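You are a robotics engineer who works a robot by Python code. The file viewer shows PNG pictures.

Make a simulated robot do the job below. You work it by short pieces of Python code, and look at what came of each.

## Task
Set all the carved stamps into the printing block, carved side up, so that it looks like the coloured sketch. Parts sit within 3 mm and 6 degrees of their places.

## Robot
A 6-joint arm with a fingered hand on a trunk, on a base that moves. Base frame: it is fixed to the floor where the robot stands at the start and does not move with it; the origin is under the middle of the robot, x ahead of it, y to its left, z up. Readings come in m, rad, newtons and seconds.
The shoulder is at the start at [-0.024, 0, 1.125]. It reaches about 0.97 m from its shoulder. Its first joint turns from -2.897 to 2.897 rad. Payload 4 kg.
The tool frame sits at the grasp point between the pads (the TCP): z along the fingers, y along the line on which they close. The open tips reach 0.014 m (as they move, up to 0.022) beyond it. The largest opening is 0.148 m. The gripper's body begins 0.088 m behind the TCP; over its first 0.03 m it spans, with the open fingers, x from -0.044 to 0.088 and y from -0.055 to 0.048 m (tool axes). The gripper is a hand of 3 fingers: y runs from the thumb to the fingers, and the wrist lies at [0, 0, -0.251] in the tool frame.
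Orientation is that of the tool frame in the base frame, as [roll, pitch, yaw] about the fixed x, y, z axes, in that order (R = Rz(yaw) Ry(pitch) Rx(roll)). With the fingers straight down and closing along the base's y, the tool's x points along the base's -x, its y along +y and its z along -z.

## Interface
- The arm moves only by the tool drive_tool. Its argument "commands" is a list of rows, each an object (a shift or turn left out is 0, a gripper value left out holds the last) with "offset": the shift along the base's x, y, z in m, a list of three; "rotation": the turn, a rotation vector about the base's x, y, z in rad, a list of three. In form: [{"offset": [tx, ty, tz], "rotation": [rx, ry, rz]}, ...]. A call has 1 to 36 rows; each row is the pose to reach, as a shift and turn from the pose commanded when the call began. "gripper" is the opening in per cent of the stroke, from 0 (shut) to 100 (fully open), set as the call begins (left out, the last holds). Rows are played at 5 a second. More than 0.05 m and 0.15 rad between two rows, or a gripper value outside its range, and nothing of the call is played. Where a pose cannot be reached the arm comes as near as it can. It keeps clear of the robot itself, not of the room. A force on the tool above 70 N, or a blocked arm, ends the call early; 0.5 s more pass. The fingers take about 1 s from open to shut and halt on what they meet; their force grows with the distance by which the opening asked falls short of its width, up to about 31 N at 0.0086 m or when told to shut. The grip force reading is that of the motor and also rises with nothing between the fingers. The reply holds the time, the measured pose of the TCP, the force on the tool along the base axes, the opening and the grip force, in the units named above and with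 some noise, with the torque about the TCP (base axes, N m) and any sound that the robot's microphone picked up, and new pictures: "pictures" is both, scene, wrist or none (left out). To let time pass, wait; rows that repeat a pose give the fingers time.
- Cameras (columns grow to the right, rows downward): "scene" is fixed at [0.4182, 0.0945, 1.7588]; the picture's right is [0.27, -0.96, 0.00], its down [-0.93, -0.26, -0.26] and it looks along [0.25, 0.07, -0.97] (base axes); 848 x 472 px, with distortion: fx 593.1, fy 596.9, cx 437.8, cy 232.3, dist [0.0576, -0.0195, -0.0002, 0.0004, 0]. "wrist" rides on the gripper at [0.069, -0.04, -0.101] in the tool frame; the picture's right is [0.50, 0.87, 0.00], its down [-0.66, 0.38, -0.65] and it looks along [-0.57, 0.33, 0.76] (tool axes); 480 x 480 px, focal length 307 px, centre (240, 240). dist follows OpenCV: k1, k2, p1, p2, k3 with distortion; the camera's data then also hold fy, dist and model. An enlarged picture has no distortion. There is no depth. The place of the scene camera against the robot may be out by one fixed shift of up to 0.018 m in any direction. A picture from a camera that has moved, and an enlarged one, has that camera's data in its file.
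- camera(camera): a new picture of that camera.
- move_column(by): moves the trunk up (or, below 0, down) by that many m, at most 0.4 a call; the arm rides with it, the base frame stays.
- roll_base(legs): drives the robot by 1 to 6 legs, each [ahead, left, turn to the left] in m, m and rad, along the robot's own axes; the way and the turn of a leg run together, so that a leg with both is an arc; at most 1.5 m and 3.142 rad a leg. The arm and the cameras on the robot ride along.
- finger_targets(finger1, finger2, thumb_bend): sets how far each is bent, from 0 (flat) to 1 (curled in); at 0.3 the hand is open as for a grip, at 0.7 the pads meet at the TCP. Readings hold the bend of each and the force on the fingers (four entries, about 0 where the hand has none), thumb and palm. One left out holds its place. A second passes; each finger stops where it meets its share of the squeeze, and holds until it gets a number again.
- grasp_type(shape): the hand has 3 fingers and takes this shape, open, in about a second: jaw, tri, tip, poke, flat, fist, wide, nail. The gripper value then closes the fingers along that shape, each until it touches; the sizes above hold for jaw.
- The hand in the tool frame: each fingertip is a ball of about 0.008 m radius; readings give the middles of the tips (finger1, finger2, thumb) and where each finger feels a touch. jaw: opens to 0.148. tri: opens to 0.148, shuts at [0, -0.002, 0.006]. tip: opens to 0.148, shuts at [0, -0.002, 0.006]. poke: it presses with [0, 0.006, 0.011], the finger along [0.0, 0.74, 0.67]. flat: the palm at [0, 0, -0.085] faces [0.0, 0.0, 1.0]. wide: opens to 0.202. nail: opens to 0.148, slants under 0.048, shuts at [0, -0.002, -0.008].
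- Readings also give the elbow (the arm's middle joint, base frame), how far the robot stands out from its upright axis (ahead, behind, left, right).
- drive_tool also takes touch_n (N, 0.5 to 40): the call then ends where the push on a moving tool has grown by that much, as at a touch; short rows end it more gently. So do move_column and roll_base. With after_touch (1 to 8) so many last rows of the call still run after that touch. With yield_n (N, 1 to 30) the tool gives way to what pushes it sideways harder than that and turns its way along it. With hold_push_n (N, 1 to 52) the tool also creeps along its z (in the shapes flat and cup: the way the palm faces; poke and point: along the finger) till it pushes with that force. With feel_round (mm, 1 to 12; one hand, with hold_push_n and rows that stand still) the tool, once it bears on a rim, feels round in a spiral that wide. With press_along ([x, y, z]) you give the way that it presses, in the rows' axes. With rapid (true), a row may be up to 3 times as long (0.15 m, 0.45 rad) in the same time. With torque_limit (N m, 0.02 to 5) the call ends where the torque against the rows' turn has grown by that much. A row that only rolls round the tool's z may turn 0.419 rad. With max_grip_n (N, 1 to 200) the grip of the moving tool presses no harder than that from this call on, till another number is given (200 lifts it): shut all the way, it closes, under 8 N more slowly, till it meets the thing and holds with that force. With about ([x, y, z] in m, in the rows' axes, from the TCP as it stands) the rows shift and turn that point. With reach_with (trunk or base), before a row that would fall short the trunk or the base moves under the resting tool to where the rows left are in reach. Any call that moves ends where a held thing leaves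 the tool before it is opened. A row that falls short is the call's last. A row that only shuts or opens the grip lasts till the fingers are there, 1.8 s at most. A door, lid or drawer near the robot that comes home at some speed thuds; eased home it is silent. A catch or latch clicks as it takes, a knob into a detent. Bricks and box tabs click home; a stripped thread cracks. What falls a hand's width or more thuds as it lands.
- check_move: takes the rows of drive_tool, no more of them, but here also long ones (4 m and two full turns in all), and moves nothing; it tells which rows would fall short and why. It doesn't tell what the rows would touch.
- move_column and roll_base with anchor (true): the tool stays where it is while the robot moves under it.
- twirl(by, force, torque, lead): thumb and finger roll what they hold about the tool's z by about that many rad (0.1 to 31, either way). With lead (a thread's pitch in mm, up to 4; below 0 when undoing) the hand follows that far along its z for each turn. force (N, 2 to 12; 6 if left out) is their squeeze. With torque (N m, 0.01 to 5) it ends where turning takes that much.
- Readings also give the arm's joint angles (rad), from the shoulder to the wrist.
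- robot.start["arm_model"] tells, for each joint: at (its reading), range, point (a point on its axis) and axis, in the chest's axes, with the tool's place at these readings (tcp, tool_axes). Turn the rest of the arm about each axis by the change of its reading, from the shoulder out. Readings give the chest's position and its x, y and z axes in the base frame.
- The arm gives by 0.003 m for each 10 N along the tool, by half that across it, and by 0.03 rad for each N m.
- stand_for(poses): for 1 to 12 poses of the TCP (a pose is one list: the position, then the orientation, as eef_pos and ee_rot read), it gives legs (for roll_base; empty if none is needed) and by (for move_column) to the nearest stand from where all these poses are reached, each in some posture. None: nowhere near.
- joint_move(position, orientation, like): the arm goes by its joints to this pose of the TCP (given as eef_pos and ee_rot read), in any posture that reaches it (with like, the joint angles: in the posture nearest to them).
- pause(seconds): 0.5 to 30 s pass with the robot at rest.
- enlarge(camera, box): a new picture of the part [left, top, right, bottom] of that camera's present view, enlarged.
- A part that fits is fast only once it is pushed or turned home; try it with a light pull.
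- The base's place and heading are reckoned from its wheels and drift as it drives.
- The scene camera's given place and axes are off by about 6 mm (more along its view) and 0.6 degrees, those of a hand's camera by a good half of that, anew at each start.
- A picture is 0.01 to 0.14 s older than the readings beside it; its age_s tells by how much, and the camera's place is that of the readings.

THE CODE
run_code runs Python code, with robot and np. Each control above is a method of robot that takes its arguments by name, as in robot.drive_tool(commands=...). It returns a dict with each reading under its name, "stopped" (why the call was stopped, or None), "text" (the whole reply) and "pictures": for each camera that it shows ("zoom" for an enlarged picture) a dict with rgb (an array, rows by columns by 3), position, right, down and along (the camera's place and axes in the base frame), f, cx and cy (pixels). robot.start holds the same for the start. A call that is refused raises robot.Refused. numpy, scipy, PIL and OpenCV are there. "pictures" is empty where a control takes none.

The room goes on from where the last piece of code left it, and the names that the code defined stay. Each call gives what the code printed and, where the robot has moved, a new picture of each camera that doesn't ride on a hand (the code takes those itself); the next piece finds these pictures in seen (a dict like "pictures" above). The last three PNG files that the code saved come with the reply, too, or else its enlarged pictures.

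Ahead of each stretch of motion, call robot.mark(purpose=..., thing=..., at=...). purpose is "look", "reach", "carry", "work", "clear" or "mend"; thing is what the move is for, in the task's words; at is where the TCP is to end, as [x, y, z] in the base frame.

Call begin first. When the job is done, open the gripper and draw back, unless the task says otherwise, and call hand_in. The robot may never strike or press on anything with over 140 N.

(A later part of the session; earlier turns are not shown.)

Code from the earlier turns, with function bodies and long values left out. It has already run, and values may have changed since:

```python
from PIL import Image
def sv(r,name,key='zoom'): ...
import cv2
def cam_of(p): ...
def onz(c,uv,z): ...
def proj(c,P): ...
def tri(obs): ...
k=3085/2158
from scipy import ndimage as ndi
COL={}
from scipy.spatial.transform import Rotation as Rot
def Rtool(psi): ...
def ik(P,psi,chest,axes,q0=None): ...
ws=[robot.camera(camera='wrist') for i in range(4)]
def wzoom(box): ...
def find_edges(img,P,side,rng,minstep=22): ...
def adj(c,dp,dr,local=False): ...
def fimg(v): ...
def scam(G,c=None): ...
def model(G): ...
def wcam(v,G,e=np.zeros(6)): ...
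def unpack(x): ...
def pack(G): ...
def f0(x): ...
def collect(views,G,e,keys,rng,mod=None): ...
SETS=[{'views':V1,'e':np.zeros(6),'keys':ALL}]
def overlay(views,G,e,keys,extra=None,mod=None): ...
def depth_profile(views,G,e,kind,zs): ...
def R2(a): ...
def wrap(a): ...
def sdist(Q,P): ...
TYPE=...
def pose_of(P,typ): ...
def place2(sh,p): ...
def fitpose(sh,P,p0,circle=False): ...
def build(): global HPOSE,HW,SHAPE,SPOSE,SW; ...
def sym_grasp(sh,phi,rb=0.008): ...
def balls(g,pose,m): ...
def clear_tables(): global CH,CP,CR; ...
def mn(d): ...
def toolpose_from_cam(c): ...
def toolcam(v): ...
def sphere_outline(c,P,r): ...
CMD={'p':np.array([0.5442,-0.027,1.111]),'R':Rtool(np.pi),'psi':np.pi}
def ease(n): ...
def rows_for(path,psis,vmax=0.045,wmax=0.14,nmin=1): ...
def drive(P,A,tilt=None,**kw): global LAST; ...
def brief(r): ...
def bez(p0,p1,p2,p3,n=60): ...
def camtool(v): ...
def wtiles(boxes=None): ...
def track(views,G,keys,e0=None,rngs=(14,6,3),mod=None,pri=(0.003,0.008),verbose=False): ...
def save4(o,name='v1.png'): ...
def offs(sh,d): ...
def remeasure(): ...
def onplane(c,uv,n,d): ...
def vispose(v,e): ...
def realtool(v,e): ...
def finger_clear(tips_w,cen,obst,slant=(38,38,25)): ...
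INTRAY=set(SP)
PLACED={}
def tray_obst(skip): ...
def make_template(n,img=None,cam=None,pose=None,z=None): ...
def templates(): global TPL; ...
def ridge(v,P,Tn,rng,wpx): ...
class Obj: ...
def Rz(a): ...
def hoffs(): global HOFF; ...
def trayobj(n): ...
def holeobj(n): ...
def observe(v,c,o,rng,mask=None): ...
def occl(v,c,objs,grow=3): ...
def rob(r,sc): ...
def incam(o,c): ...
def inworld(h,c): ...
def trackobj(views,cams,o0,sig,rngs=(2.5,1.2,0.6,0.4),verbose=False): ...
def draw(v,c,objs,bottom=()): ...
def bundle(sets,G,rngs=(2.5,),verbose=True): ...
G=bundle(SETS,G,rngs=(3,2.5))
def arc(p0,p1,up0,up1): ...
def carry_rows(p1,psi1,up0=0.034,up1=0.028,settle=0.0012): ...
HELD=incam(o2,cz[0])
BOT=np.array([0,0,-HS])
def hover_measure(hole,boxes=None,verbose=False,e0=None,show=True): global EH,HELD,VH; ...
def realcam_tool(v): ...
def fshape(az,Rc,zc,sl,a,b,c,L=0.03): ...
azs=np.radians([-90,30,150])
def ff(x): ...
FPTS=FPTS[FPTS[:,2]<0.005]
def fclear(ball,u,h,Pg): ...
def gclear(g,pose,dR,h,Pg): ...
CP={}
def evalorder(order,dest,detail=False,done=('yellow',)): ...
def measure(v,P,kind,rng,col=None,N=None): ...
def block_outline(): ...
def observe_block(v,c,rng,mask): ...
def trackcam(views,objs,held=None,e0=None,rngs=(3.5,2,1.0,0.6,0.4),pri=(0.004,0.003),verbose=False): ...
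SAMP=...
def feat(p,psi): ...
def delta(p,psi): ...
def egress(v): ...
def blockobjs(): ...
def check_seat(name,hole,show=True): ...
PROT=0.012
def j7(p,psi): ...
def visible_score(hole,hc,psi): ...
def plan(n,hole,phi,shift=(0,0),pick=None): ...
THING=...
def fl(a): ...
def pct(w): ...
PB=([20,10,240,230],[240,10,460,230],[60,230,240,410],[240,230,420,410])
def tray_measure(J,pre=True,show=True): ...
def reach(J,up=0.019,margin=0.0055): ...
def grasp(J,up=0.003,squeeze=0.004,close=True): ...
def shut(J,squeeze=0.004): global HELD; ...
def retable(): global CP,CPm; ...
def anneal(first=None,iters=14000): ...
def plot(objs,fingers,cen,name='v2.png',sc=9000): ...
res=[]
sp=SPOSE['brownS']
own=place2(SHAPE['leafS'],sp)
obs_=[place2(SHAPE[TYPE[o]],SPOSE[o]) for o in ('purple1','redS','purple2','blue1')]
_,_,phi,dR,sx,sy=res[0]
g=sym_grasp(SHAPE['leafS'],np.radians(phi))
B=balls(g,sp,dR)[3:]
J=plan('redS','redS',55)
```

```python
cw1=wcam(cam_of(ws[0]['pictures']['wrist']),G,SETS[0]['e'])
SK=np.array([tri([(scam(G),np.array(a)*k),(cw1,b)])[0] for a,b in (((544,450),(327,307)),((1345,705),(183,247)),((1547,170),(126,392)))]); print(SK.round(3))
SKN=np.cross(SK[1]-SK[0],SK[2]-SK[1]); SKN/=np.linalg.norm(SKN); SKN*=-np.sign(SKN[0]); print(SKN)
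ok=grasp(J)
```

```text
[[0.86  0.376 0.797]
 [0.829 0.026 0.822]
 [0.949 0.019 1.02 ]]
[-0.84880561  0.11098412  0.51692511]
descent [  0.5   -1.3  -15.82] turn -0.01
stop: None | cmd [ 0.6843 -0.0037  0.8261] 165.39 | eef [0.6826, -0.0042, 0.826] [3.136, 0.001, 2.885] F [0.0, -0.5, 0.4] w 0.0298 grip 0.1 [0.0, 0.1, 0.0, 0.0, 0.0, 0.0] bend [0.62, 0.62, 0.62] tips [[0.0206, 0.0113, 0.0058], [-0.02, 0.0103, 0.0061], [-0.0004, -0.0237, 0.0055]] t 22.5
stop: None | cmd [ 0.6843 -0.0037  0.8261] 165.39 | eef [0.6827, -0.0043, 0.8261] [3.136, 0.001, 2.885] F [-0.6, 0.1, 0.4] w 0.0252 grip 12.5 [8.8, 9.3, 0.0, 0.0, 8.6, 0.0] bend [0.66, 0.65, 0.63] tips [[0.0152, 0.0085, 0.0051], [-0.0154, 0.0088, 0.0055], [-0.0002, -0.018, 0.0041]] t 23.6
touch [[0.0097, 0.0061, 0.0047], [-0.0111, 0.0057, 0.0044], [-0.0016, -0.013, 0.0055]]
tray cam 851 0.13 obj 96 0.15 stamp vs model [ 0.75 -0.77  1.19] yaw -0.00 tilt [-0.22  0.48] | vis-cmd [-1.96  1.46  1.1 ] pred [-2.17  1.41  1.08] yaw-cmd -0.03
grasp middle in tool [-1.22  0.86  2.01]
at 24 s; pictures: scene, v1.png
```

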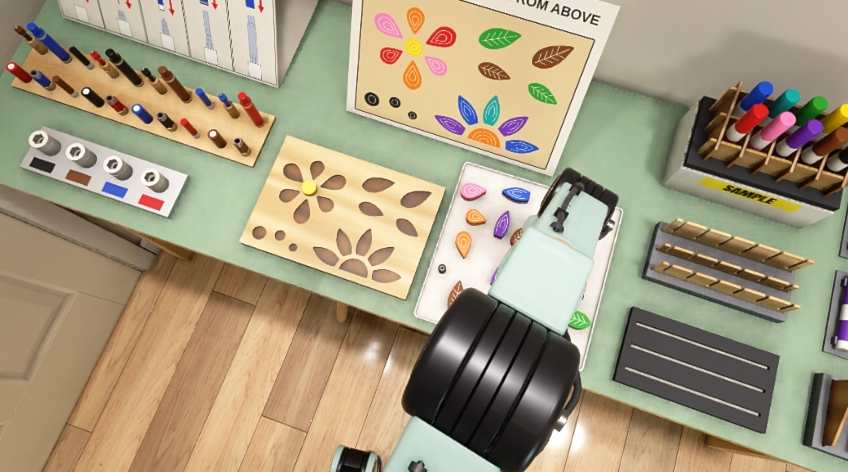

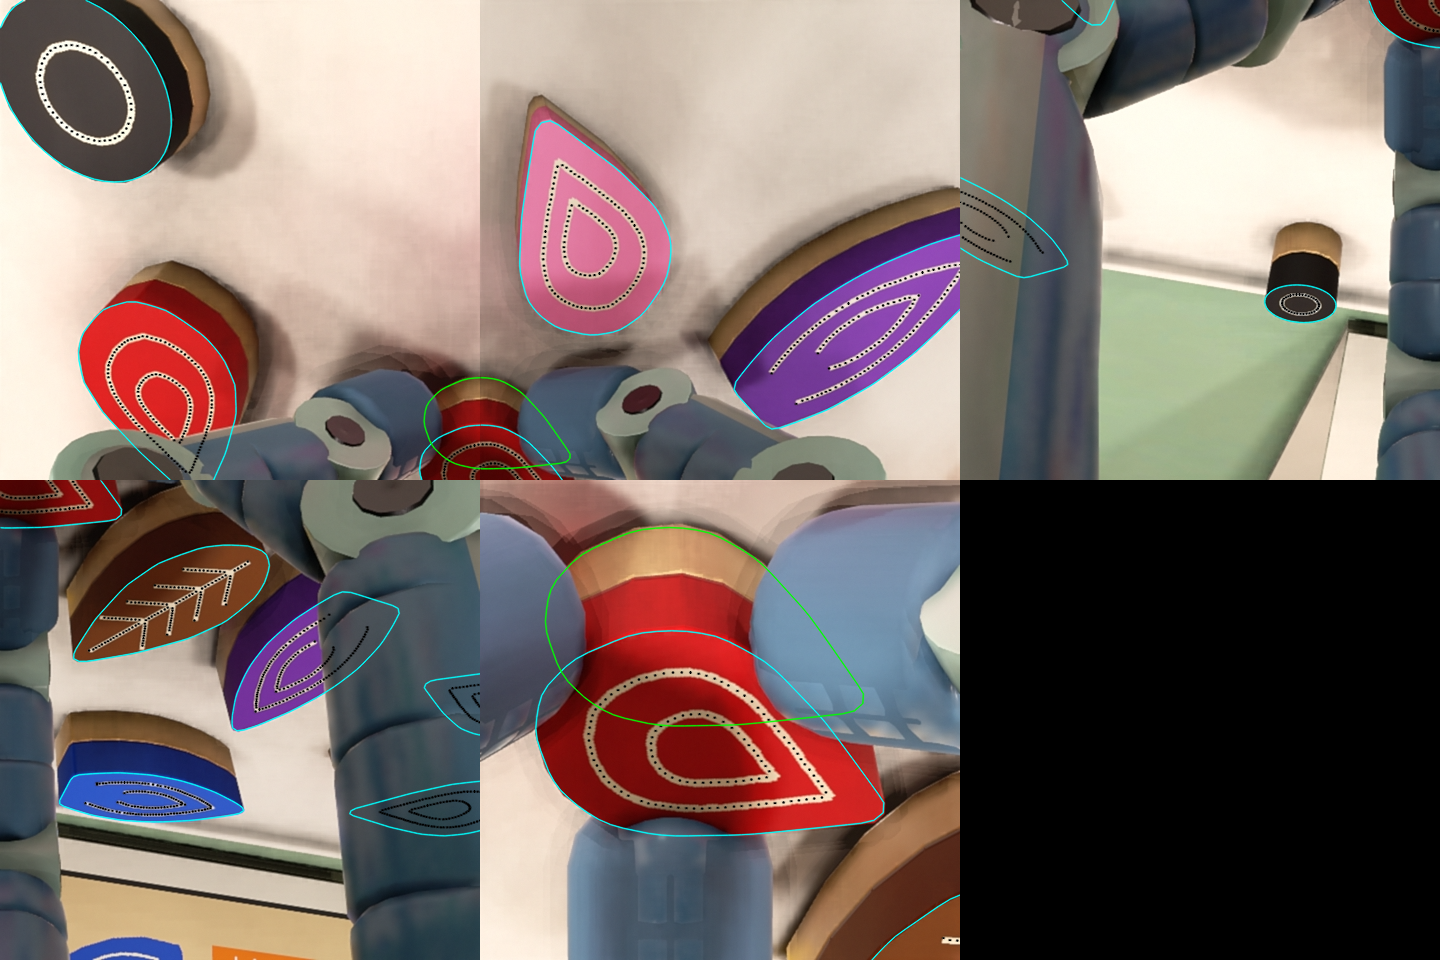

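```python
MARK=np.array([0.780,0.517])
def hand_room(P,A):
    """least gap (m) of camera and knuckles to the sketch stand and to the tall marker"""
    gs=gm=9
    for p,a in zip(P,A):
        Rw=Rtool(a); pts=[(p+Rw@[0.069,-0.04,-0.105],0.022)]+[(p+Rw@[0.055*np.cos(z),0.055*np.sin(z),-0.043],0.014) for z in azs]
        for q,rr in pts:
            if -0.03<q[1]<0.42: gs=min(gs,(q-SK[1])@SKN-rr)
            gm=min(gm,np.hypot(np.linalg.norm(q[:2]-MARK),max(0,q[2]-0.925))-rr-0.009)
    return round(gs,3),round(gm,3)
def carry(J,gap=0.0035):
    o,p=J['o'],J['p']; h=holeobj(J['hole']); circ=TYPE[J['n']][0]=='c'
    d=J['psi1']-J['psi0']
    if not circ: d+=wrap(h.yaw()-o.yaw()-d)
    ps=CMD['psi']+d; T=h.t+[0,0,gap]-Rz(d)@(o.W(BOT)-p); p1=T-delta(T,ps)
    P,A=carry_rows(p1,ps,settle=0.0008); room=hand_room(P,A); print('rows',len(P),'room',room); assert min(room)>0.006 and len(P)<=36
    robot.mark(purpose='carry',thing=THING[J['n']],at=fl(T-[0,0,gap+0.004]))
    r=drive(P,A); brief(r); INTRAY.discard(J['n'])
    return look(J,sample=True)
def look(J,sample=False,show=True,e0=None):
    global HELD,VH,EH
    VH=wtiles(PB); full=dict(VH[0],f=307.3,cx=240,cy=240)
    uv=proj(wcam(full,G),inworld(HELD,wcam(full,G)).prism()[:len(HELD[0].out)]); mid=(uv.min(0)+uv.max(0))/2; hh=max(42,(uv.max(0)-uv.min(0)).max()/2+10)
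    VH.append(wzoom([mid[0]-hh,mid[1]-hh,mid[0]+hh,mid[1]+hh])); VH.append(wzoom([165,110,315,260]))
    ob=blockobjs(); e0=egress(VH[0]) if e0 is None else e0
    e,inf=trackcam(VH[:4]+VH[5:],ob,held=HELD,e0=e0,rngs=(3.5,2,1.5,1,.6,.4)); cs=[wcam(v,G,e) for v in VH]
    o,oi=trackobj(VH[4:5],cs[4:5],inworld(HELD,cs[0]),[.003,.003,.003,.04,.04,.1],rngs=(1.5,1.0,.6,.4,.3))
    HELD=incam(o,cs[0]); EH=e
    p,Rt=realtool(VH[0],e); h=holeobj(J['hole']); err=o.W(BOT)-h.t; dy=0 if TYPE[o.name][0]=='c' else wrap(o.yaw()-h.yaw())
    Jm=np.stack([(inworld(HELD,wcam(VH[0],G,e+1e-4*u)).t-o.t)/1e-4 for u in np.eye(6)],1); sd=np.sqrt(np.diag(Jm@inf['cov']@Jm.T))*1e3
    low=o.W(o.out+BOT)[:,2]-G['zb']
    print('cam',inf['n'],inf['med'],'sd',sd.round(2),'obj',oi['n'],oi['med'],'moved in hand',(oi['x'][:3]*1e3).round(2),np.degrees(oi['x'][3:]).round(1),'| vis-cmd',((p-CMD['p'])*1e3).round(2),'\n   BOTTOM-POCKET',(err*1e3).round(2),'yaw %.2f'%np.degrees(dy),'tilt',np.degrees(o.R[:2,2]).round(2),'low/high %.1f %.1f'%(low.min()*1e3,low.max()*1e3))
    if sample and inf['n']>120 and inf['med']<0.6: SAMP.append((CMD['p'].copy(),CMD['psi'],p-CMD['p']))
    if show: save4([draw(v,c,ob+[o],[o]) for v,c in zip(VH,cs)],'v1.png')
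    J.update(o=o,p=p,Rt=Rt,err=err,dy=dy,inf=inf,oi=oi,sd=sd,dl=p-CMD['p'])
carry(J)
```

```text
rows 27 room (np.float64(0.09), np.float64(0.042))
stop: None | cmd [0.6695 0.4311 0.8408] 26.87 | eef [0.6696, 0.4306, 0.8419] [-3.14, -0.001, 0.47] F [-0.3, 0.3, 0.5] w 0.0254 grip 12.2 [9.5, 9.8, 0.0, 0.0, 8.6, 0.0] bend [0.66, 0.65, 0.63] tips [[0.0152, 0.0085, 0.0051], [-0.0166, 0.0073, 0.0053], [-0.0002, -0.018, 0.0041]] t 29.2
cam 919 0.25 sd [0.04 0.04 0.07] obj 113 0.14 moved in hand [-0.18  0.07  0.15] [-0.1 -0.5  0.1] | vis-cmd [1.21 0.48 2.14] 
   BOTTOM-POCKET [1.46 0.44 3.7 ] yaw 0.23 tilt [-0.05 -0.53] low/high 3.6 3.8
at 29 s; pictures: scene, v1.png
```

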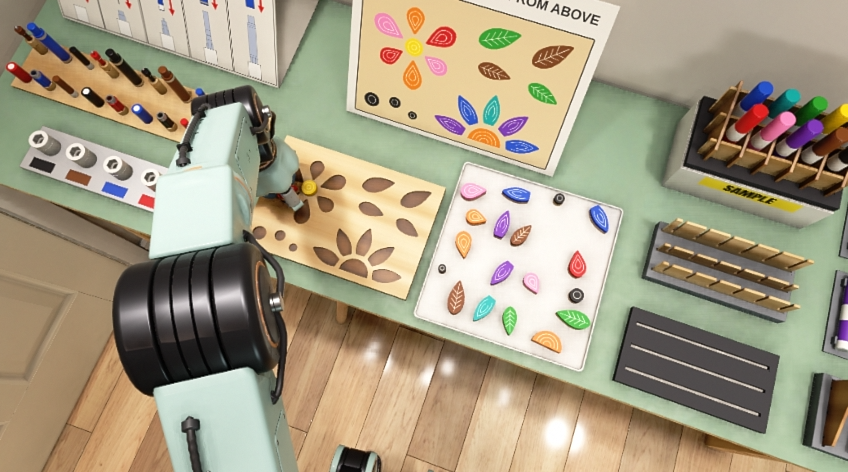

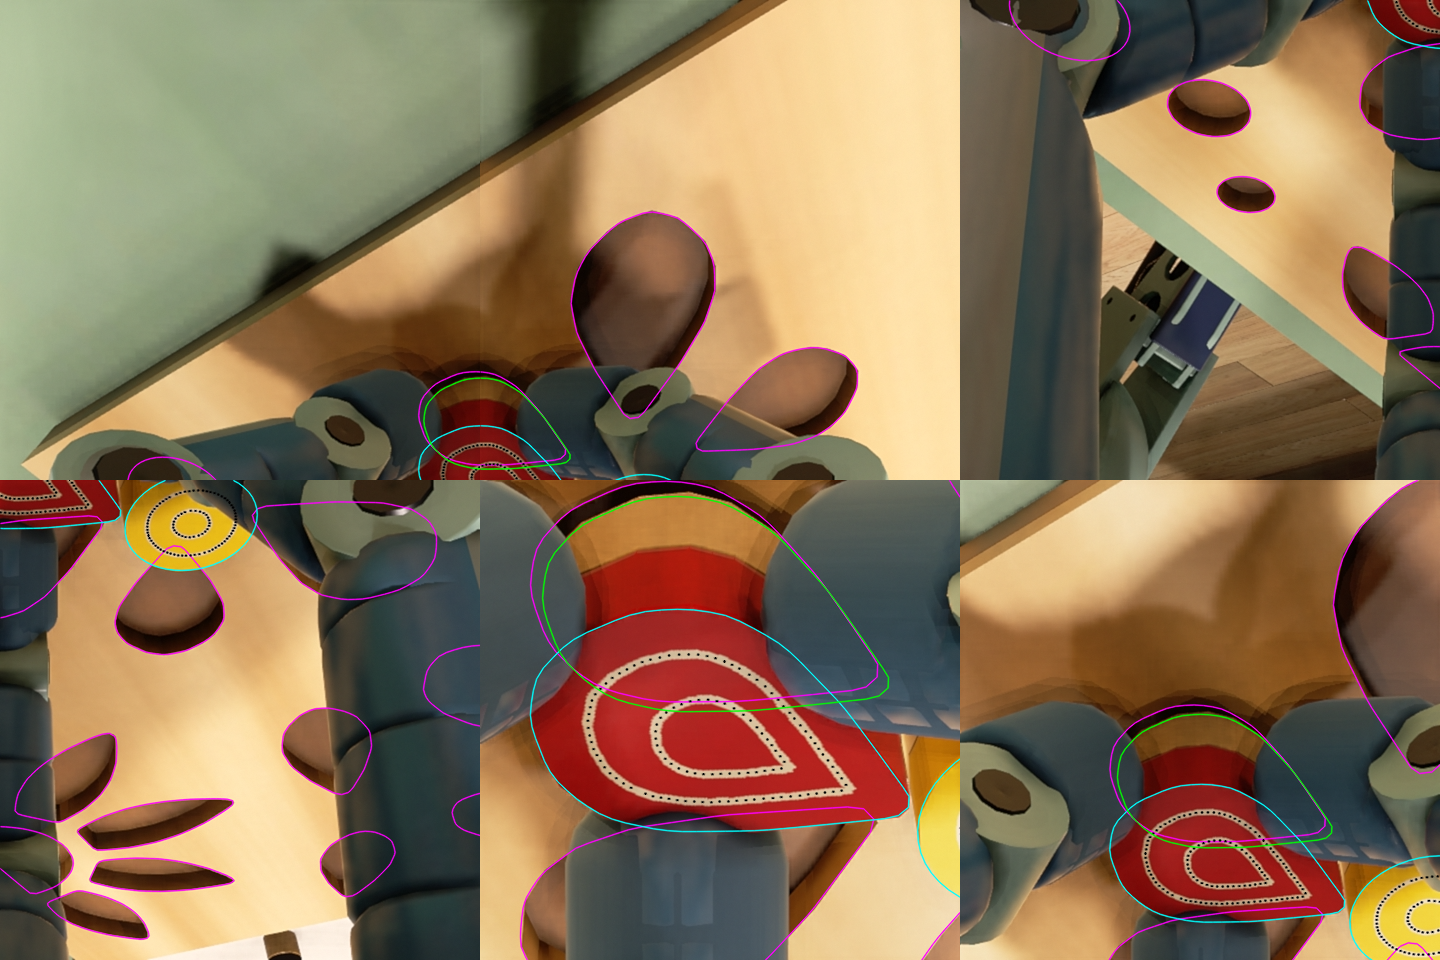

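```python
def insert(J,ins=0.0042,touch=4):
    o,p,err,dy=J['o'],J['p'],J['err'],J['dy']; b=o.W(BOT)-p
    dxy=(-err+(b-Rz(-dy)@b))[:2]; g0=err[2]
    zs=[min(g0,0.0022),min(g0,0.0012),0.0,-ins*0.45,-ins*0.9,-ins]
    if np.linalg.norm(dxy)<0.0005 and abs(dy)<0.01: zs=zs[1:]
    P=np.array([CMD['p']+np.r_[dxy,z-g0] for z in zs]); dl=p-CMD['p']
    r=drive(P,[CMD['psi']-dy]*len(P),touch_n=touch); brief(r); print('touch',r.get('touch'))
    look(J,e0=EH)
    if r['stopped']: CMD['p']=J['p']-dl; J['dl']=dl
    return not r['stopped'] and J['err'][2]<-0.6*ins
def release(J,extra=0.006,lift=0.024):
    robot.mark(purpose='clear',thing=THING[J['n']],at=fl(J['p']+[0,0,lift]))
    r=drive([CMD['p']],[CMD['psi']],gripper=pct(J['w']+extra)); brief(r)
    if max(r['finger forces'])>1.0: print('STILL TOUCHING',r.get('touch')); return False
    return rise(J,lift)
def rise(J,lift=0.024):
    P=CMD['p']+np.outer([0.15,0.55,0.9,1],[0,0,lift]); r=drive(P,[CMD['psi']]*4); brief(r)
    o,p=check_seat(J['n'],J['hole']); PLACED[J['hole']]=o
    return abs(o.t[2]-G['zb']-PROT)<0.0007 and np.linalg.norm(o.R[:2,2])<0.03
ok=insert(J); print(ok)
if ok: print(release(J))
```

```text
stop: None | cmd [0.668  0.4306 0.8329] 26.64 | eef [0.6684, 0.4314, 0.8334] [-3.14, -0.001, 0.47] F [-0.2, 0.1, 0.3] w 0.0254 grip 13.1 [9.6, 9.7, 0.0, 0.0, 8.6, 0.1] bend [0.66, 0.65, 0.63] tips [[0.0152, 0.0085, 0.0051], [-0.0157, 0.0079, 0.0052], [-0.0002, -0.018, 0.0041]] t 30.7
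touch [[0.0103, 0.0067, 0.0047], [-0.0113, 0.0051, 0.0048], [-0.0013, -0.0134, 0.0057]]
cam 892 0.26 sd [0.03 0.04 0.06] obj 121 0.14 moved in hand [-0.04 -0.06 -0.11] [ 0.  0. -0.] | vis-cmd [ 1.03 -0.03  2.14] 
   BOTTOM-POCKET [-0.22 -0.56 -4.31] yaw 0.25 tilt [-0.01 -0.57] low/high -4.5 -4.2
True
stop: None | cmd [0.668  0.4306 0.8329] 26.64 | eef [0.6685, 0.4314, 0.8336] [-3.14, -0.003, 0.47] F [-0.6, 0.1, -0.4] w 0.0293 grip 0.0 [0.1, 0.1, 0.0, 0.0, 0.1, 0.0] bend [0.64, 0.64, 0.62] tips [[0.0175, 0.0087, 0.0049], [-0.0181, 0.01, 0.0061], [0.0006, -0.0207, 0.0052]] t 31.4
stop: None | cmd [0.668  0.4306 0.8569] 26.64 | eef [0.6674, 0.4303, 0.8578] [-3.14, -0.003, 0.47] F [1.2, -0.3, -0.4] w 0.0297 grip 0.2 [0.0, 0.1, 0.1, 0.0, 0.1, 0.0] bend [0.64, 0.64, 0.62] tips [[0.0175, 0.0087, 0.0049], [-0.0181, 0.01, 0.0061], [0.0004, -0.0197, 0.0047]] t 32.5
Traceback (most recent call last):
  File "code46", line 16, in release
    return rise(J,lift)
  File "code46", line 19, in rise
    o,p=check_seat(J['n'],J['hole']); PLACED[J['hole']]=o
        ~~~~~~~~~~^^^^^^^^^^^^^^^^^^
  File "code37", line 88, in check_seat
    o,oi=trackobj(V[4:],cs[4:],o0,[.003,.003,.004,.06,.06,.1],rngs=(2,1.2,.6,.4,.3))
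         ~~~~~~~~^^^^^^^^^^^^^^^^^^^^^^^^^^^^^^^^^^^^^^^^^^^^^^^^^^^^^^^^^^^^^^^^^^^
  File "code25", line 112, in trackobj
    wts=np.concatenate([np.full(len(ob[1]),ob[4]) for ob in obs]); sc=max(0.7,rng*1.5)
ValueError: need at least one array to concatenate
at 33 s; pictures: scene, v1.png
```

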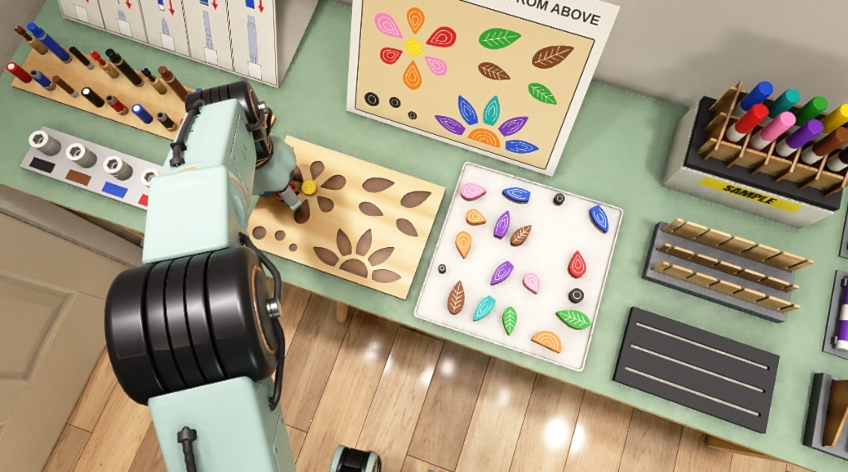

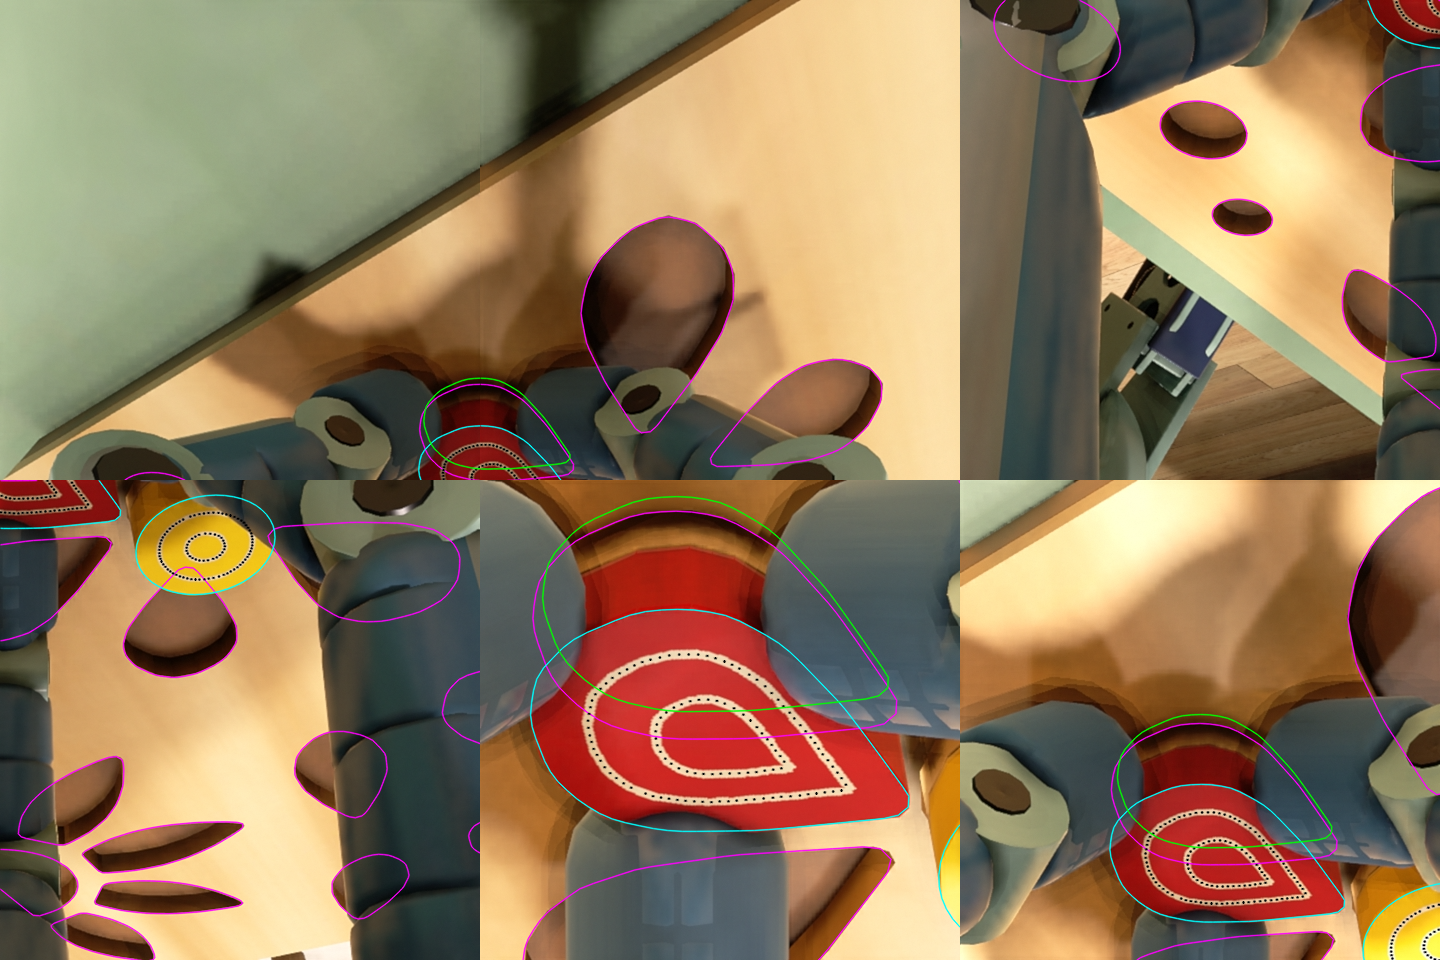

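```python
w=robot.camera(camera='wrist'); sv(w,'w1.png','wrist')
v=wzoom([160,110,320,290]); Image.fromarray(v['img']).save('v1.png'); print(LAST['text'])
```

```text
time_s: 32.5
eef_pos: [0.6674, 0.4303, 0.8578]
ee_rot: [-3.14, -0.003, 0.47]
contact_force: [1.2, -0.3, -0.4]
torque: [0.0, 0.01, -0.01]
width: 0.0297
finger_force: 0.2
shape: jaw
bend: [0.64, 0.64, 0.62]
finger forces: [0.0, 0.1, 0.1, 0.0, 0.1, 0.0]
fingertips: [[0.0175, 0.0087, 0.0049], [-0.0181, 0.01, 0.0061], [0.0004, -0.0197, 0.0047]]
joint angles: [-0.504, 0.833, 0.0, 1.361, -0.082, 0.831, 1.658]
elbow: [0.4276, 0.2863, 1.3112]
joints allow a turn about the tool's z of: [1.222, -4.538]
trunk travel left (down, up): [-0.275, 0.042]
robot x, y, heading: [0.1595, 0.1365, 0.001]
stands out: [0.575, 0.278, 0.387, 0.26]
chest position: [0.1038, 0.1356, 1.1295]
chest axes: [[0.9912, -0.0001, -0.1322], [0.0001, 1.0, 0.0], [0.1322, -0.0001, 0.9912]]
at 33 s; pictures: w1.png, v1.png
```

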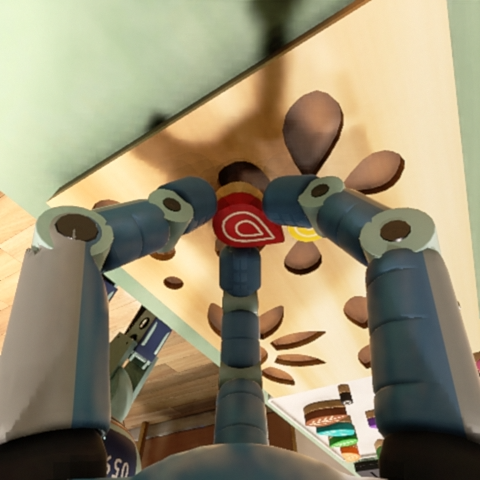

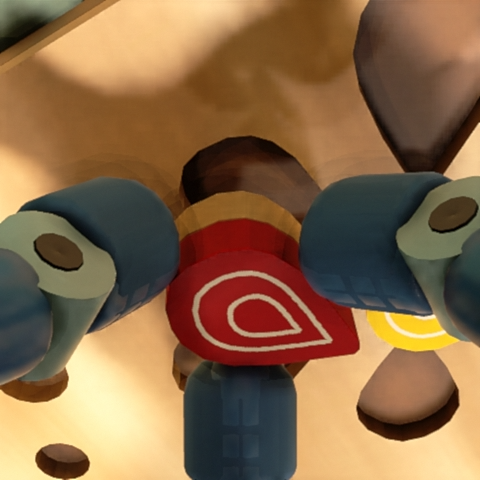

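```python
old_err=J['err'].copy(); old_b=J['Rt'].T@(J['o'].W(BOT)-J['p']); dl0=J['dl'].copy()
look(J)
new_b=J['Rt'].T@(J['o'].W(BOT)-J['p']); sh=J['Rt']@(new_b-old_b); print('shift in hand',sh*1e3)
if J['oi']['n']>60 and abs(J['dy'])<0.02:
    robot.mark(purpose='mend',thing=THING[J['n']],at=fl(J['p']-[0,0,0.024]))
    d=np.r_[-old_err[:2]-sh[:2],-0.024-sh[2]+0.0005]
    P=CMD['p']+np.array([d*[1,1,f] for f in (0.2,0.45,0.65,0.8,0.92,1)])
    r=drive(P,[CMD['psi']]*6,touch_n=4); brief(r); look(J)
```

```text
cam 937 0.28 sd [0.04 0.04 0.08] obj 116 0.16 moved in hand [ 0.08 -0.08 -0.95] [1.  2.2 0.4] | vis-cmd [0.09 0.25 1.42] 
   BOTTOM-POCKET [-1.7  -0.06 18.03] yaw 0.65 tilt [ 2.1  -1.55] low/high 17.2 18.7
shift in hand [-0.55992917  0.20652569 -0.93709826]
stop: None | cmd [0.6688 0.431  0.8343] 26.64 | eef [0.6678, 0.4301, 0.8348] [-3.14, -0.001, 0.47] F [0.0, 0.1, 0.3] w 0.029 grip 0.0 [0.3, 0.1, 0.1, 0.0, 0.3, 0.0] bend [0.64, 0.64, 0.62] tips [[0.0175, 0.0087, 0.0049], [-0.0181, 0.01, 0.0061], [0.0004, -0.0197, 0.0047]] t 34.1
cam 924 0.25 sd [0.03 0.04 0.06] obj 27 0.48 moved in hand [-0.53  0.4  -0.19] [ 0.2 -0.3  2.2] | vis-cmd [ 0.18 -0.14  1.57] 
   BOTTOM-POCKET [-1.31  0.33 -4.57] yaw 2.86 tilt [ 1.95 -1.68] low/high -5.4 -3.9
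at 34 s; pictures: scene, v1.png
```

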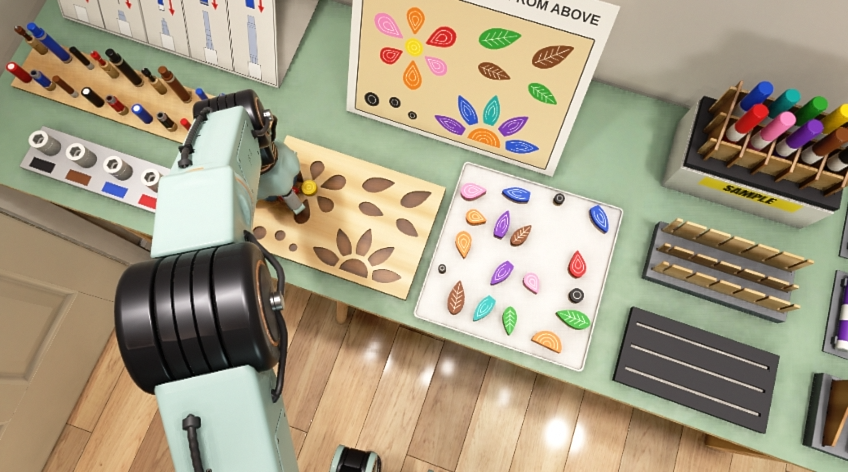

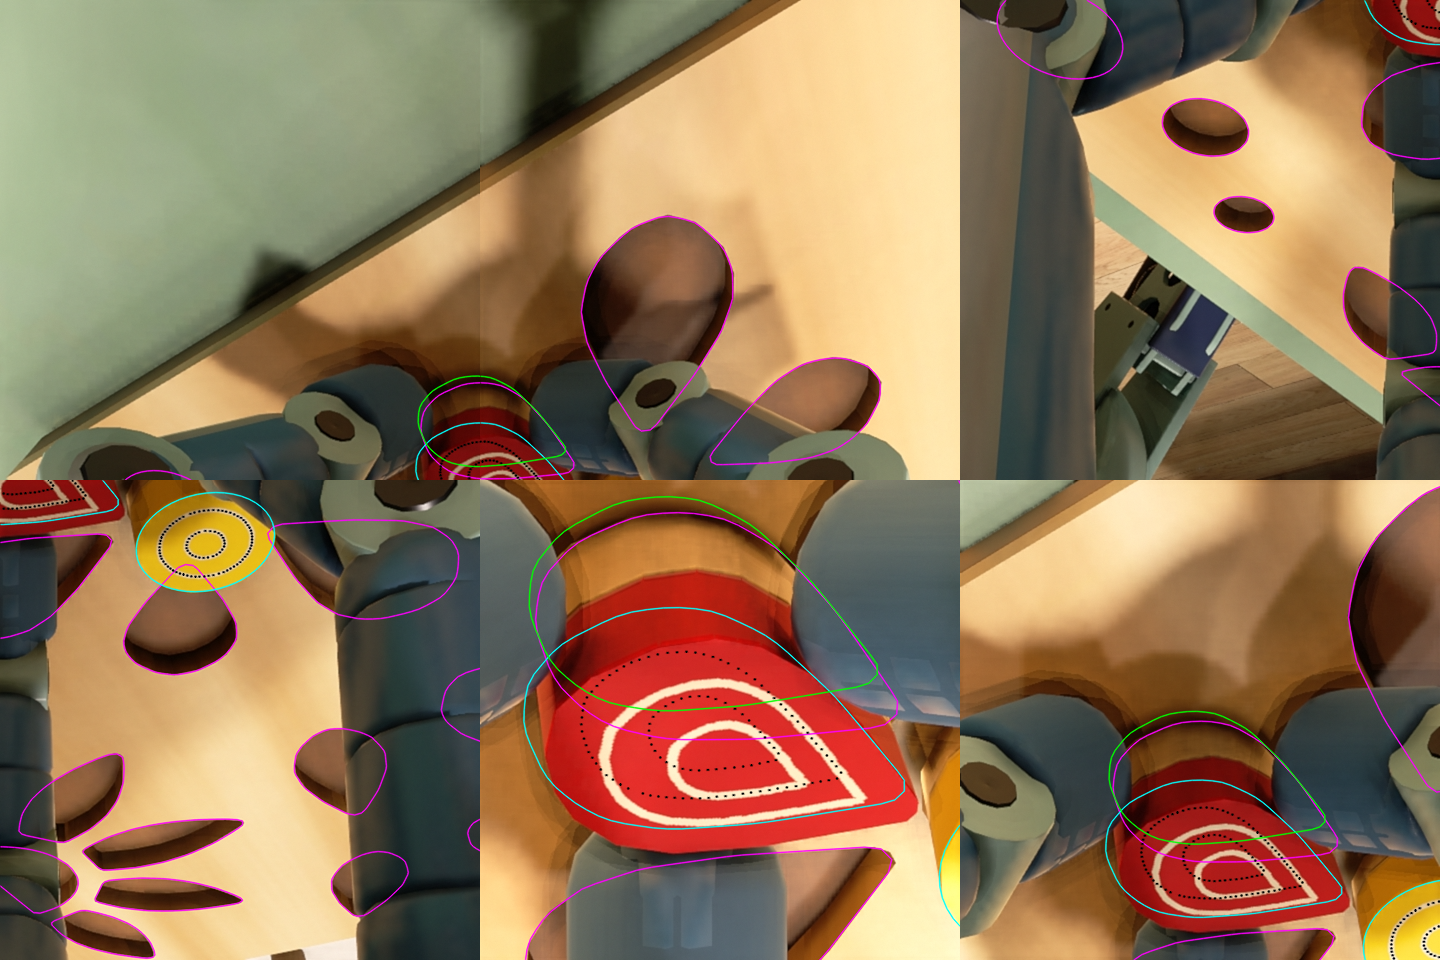

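```python
def coarse(v,c,o0,span=0.007,yaws=(-6,-3,0,3,6)):
    """best shift and turn of the carved lines against a ridge map"""
    mn_=fimg(v).min(2); ppm=c['f']/((o0.t-c['position'])@c['along'])*1e-3
    rd=np.clip(ndi.gaussian_filter(mn_,0.35*ppm)-ndi.gaussian_filter(mn_,1.2*ppm),0,40); H,W=rd.shape; best=(-1,)
    for yw in ([0] if TYPE[o0.name][0]=='c' else yaws):
        o=o0.moved(np.r_[0,0,0,0,0,np.radians(yw)]); uv=proj(c,o.W(o.rp))
        g=np.arange(-span*1e3*ppm,span*1e3*ppm,0.25*ppm); gx,gy=np.meshgrid(g,g); D=np.c_[gx.ravel(),gy.ravel()]
        U=(uv[None]+D[:,None]).round().astype(int); sc=rd[np.clip(U[...,1],0,H-1),np.clip(U[...,0],0,W-1)].mean(1); j=sc.argmax()
        if sc[j]>best[0]: best=(sc[j],o,D[j])
    _,o,D=best; t=onz(c,proj(c,o.t)+D,o.t[2])[0]; return o.moved(np.r_[t-o.t,0,0,0])
_trackobj=trackobj
def trackobj(views,cams,o0,sig,rngs=(1.5,1.0,.6,.4,.3),verbose=False):
    try: o,oi=_trackobj(views,cams,o0,sig,rngs,verbose)
    except ValueError: o,oi=o0,dict(n=0,med=9,x=np.zeros(6))
    if oi['n']>0.55*len(o0.rp) and oi['med']<0.3: return o,oi
    try:
        o1=coarse(views[0],cams[0],o0); o2,oi2=_trackobj(views,cams,o1,[.006,.006,.006,.2,.2,.2],(1.5,1.5,1.2,1.0,.8,.6,.4,.3))
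    except ValueError: return o,oi
    if oi2['n']>oi['n']: oi2['x']=np.r_[o2.t-o0.t,Rot.from_matrix(o2.R@o0.R.T).as_rotvec()]; return o2,oi2
    return o,oi
look(J,e0=EH)
```

```text
cam 924 0.25 sd [0.03 0.04 0.06] obj 147 0.15 moved in hand [ 1.34 -1.38  3.11] [ 6.   3.  -4.1] | vis-cmd [ 0.18 -0.15  1.57] 
   BOTTOM-POCKET [-0.75  0.79 -1.26] yaw -1.16 tilt [ 4.6  -7.89] low/high -4.3 1.2
at 34 s; pictures: v1.png
```

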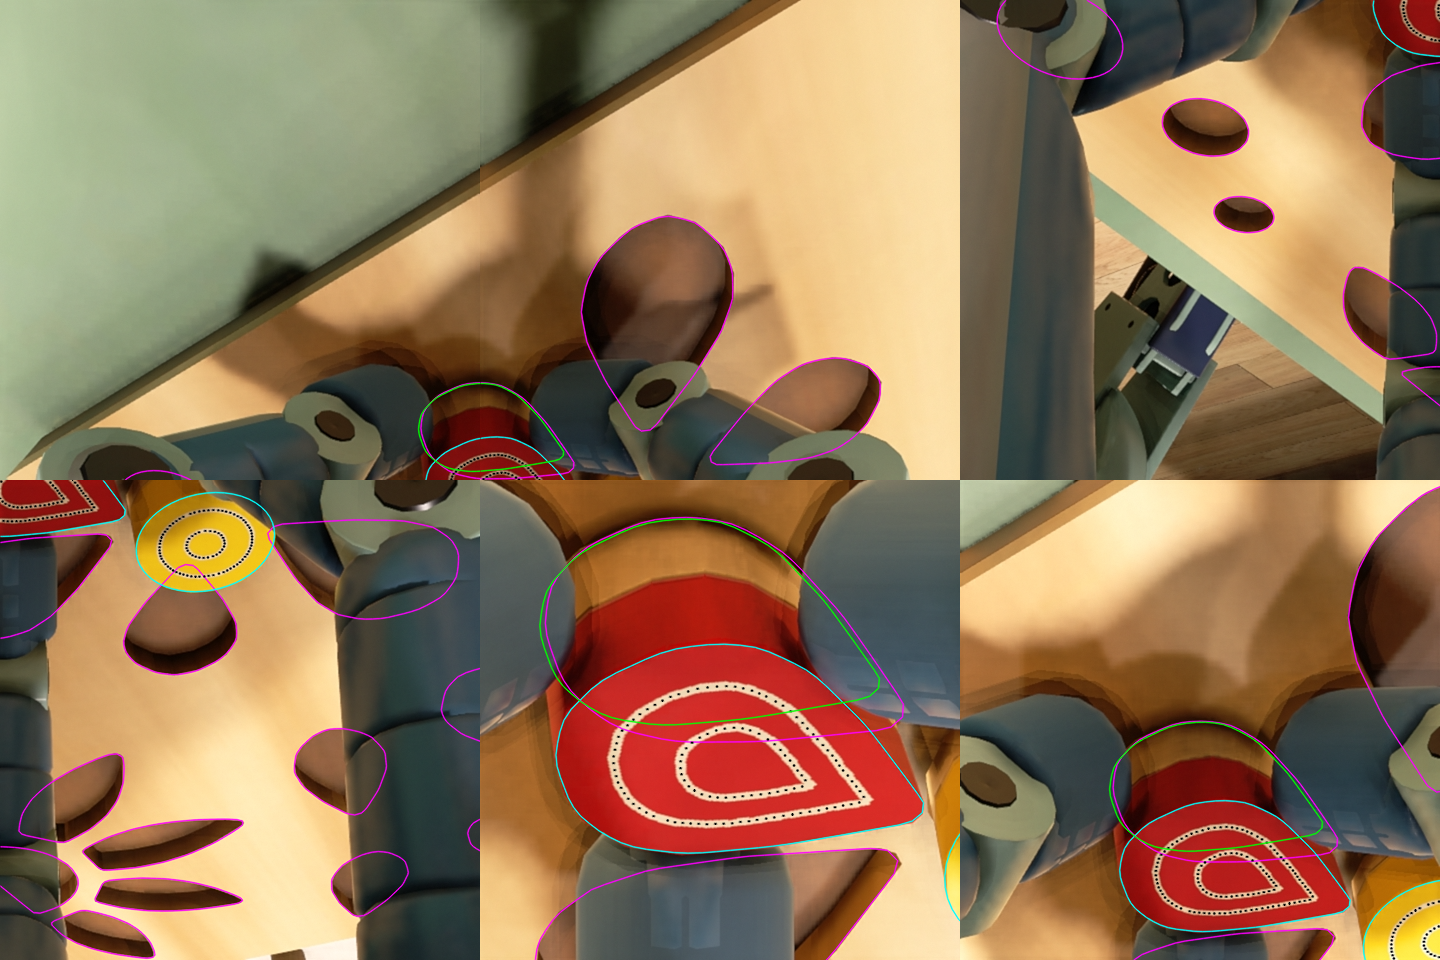

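```python
d=np.array([0.0009,-0.0012,-0.0003]); r=drive(CMD['p']+np.array([d*0.7,d,d]),[CMD['psi']]*3,touch_n=4); brief(r); look(J,e0=EH)
```

```text
stop: None | cmd [0.6697 0.4298 0.834 ] 26.64 | eef [0.6684, 0.4293, 0.835] [-3.14, -0.001, 0.47] F [-1.3, -0.2, 0.2] w 0.0285 grip 0.1 [0.2, 0.2, 0.0, 0.0, 0.4, 0.0] bend [0.64, 0.64, 0.62] tips [[0.0175, 0.0087, 0.0049], [-0.0181, 0.01, 0.0061], [0.0004, -0.0197, 0.0047]] t 34.8
cam 925 0.24 sd [0.03 0.04 0.06] obj 147 0.17 moved in hand [-0.21 -0.09 -0.08] [ 1.1 -0.3 -0.4] | vis-cmd [0.3  0.12 1.66] 
   BOTTOM-POCKET [ 0.16  0.09 -1.51] yaw -1.44 tilt [ 4.26 -8.98] low/high -4.8 1.1
at 35 s; pictures: scene, v1.png
```

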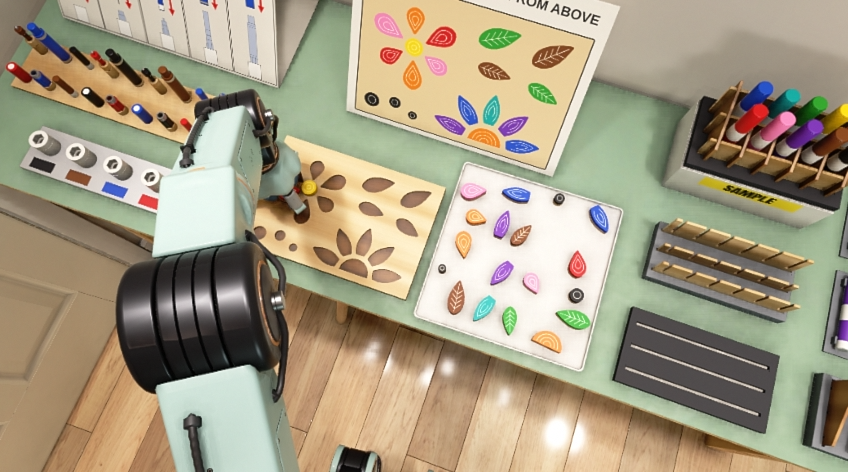

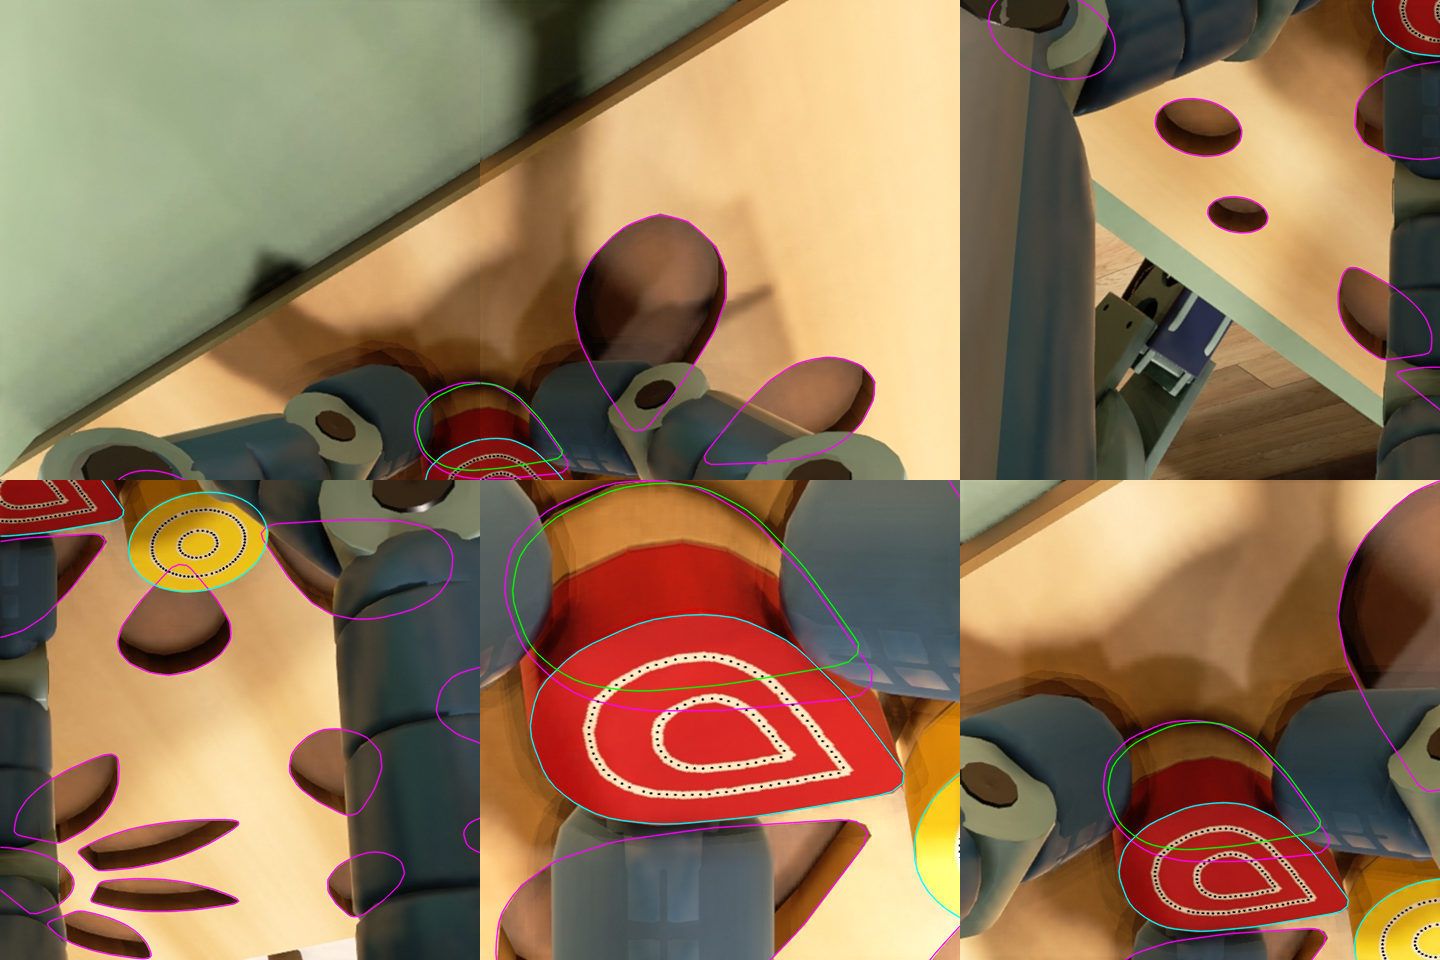

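```python
r=drive([CMD['p']],[CMD['psi']],gripper=pct(J['w']+0.011)); brief(r); look(J,e0=EH)
```

```text
stop: None | cmd [0.6697 0.4298 0.834 ] 26.64 | eef [0.6685, 0.4293, 0.835] [-3.14, -0.003, 0.47] F [0.5, 0.4, -0.2] w 0.0342 grip 0.0 [0.0, 0.0, 0.0, 0.1, 0.0, 0.0] bend [0.61, 0.61, 0.61] tips [[0.0215, 0.0128, 0.0056], [-0.0218, 0.0113, 0.0057], [-0.0006, -0.0249, 0.0058]] t 35.7
cam 933 0.25 sd [0.03 0.04 0.06] obj 146 0.17 moved in hand [-1.49  2.13 -3.26] [-9.  -4.3  2.6] | vis-cmd [0.46 0.03 1.69] 
   BOTTOM-POCKET [ 0.05 -0.54 -4.99] yaw 1.13 tilt [0.14 0.04] low/high -5.0 -5.0
at 36 s; pictures: scene, v1.png
```

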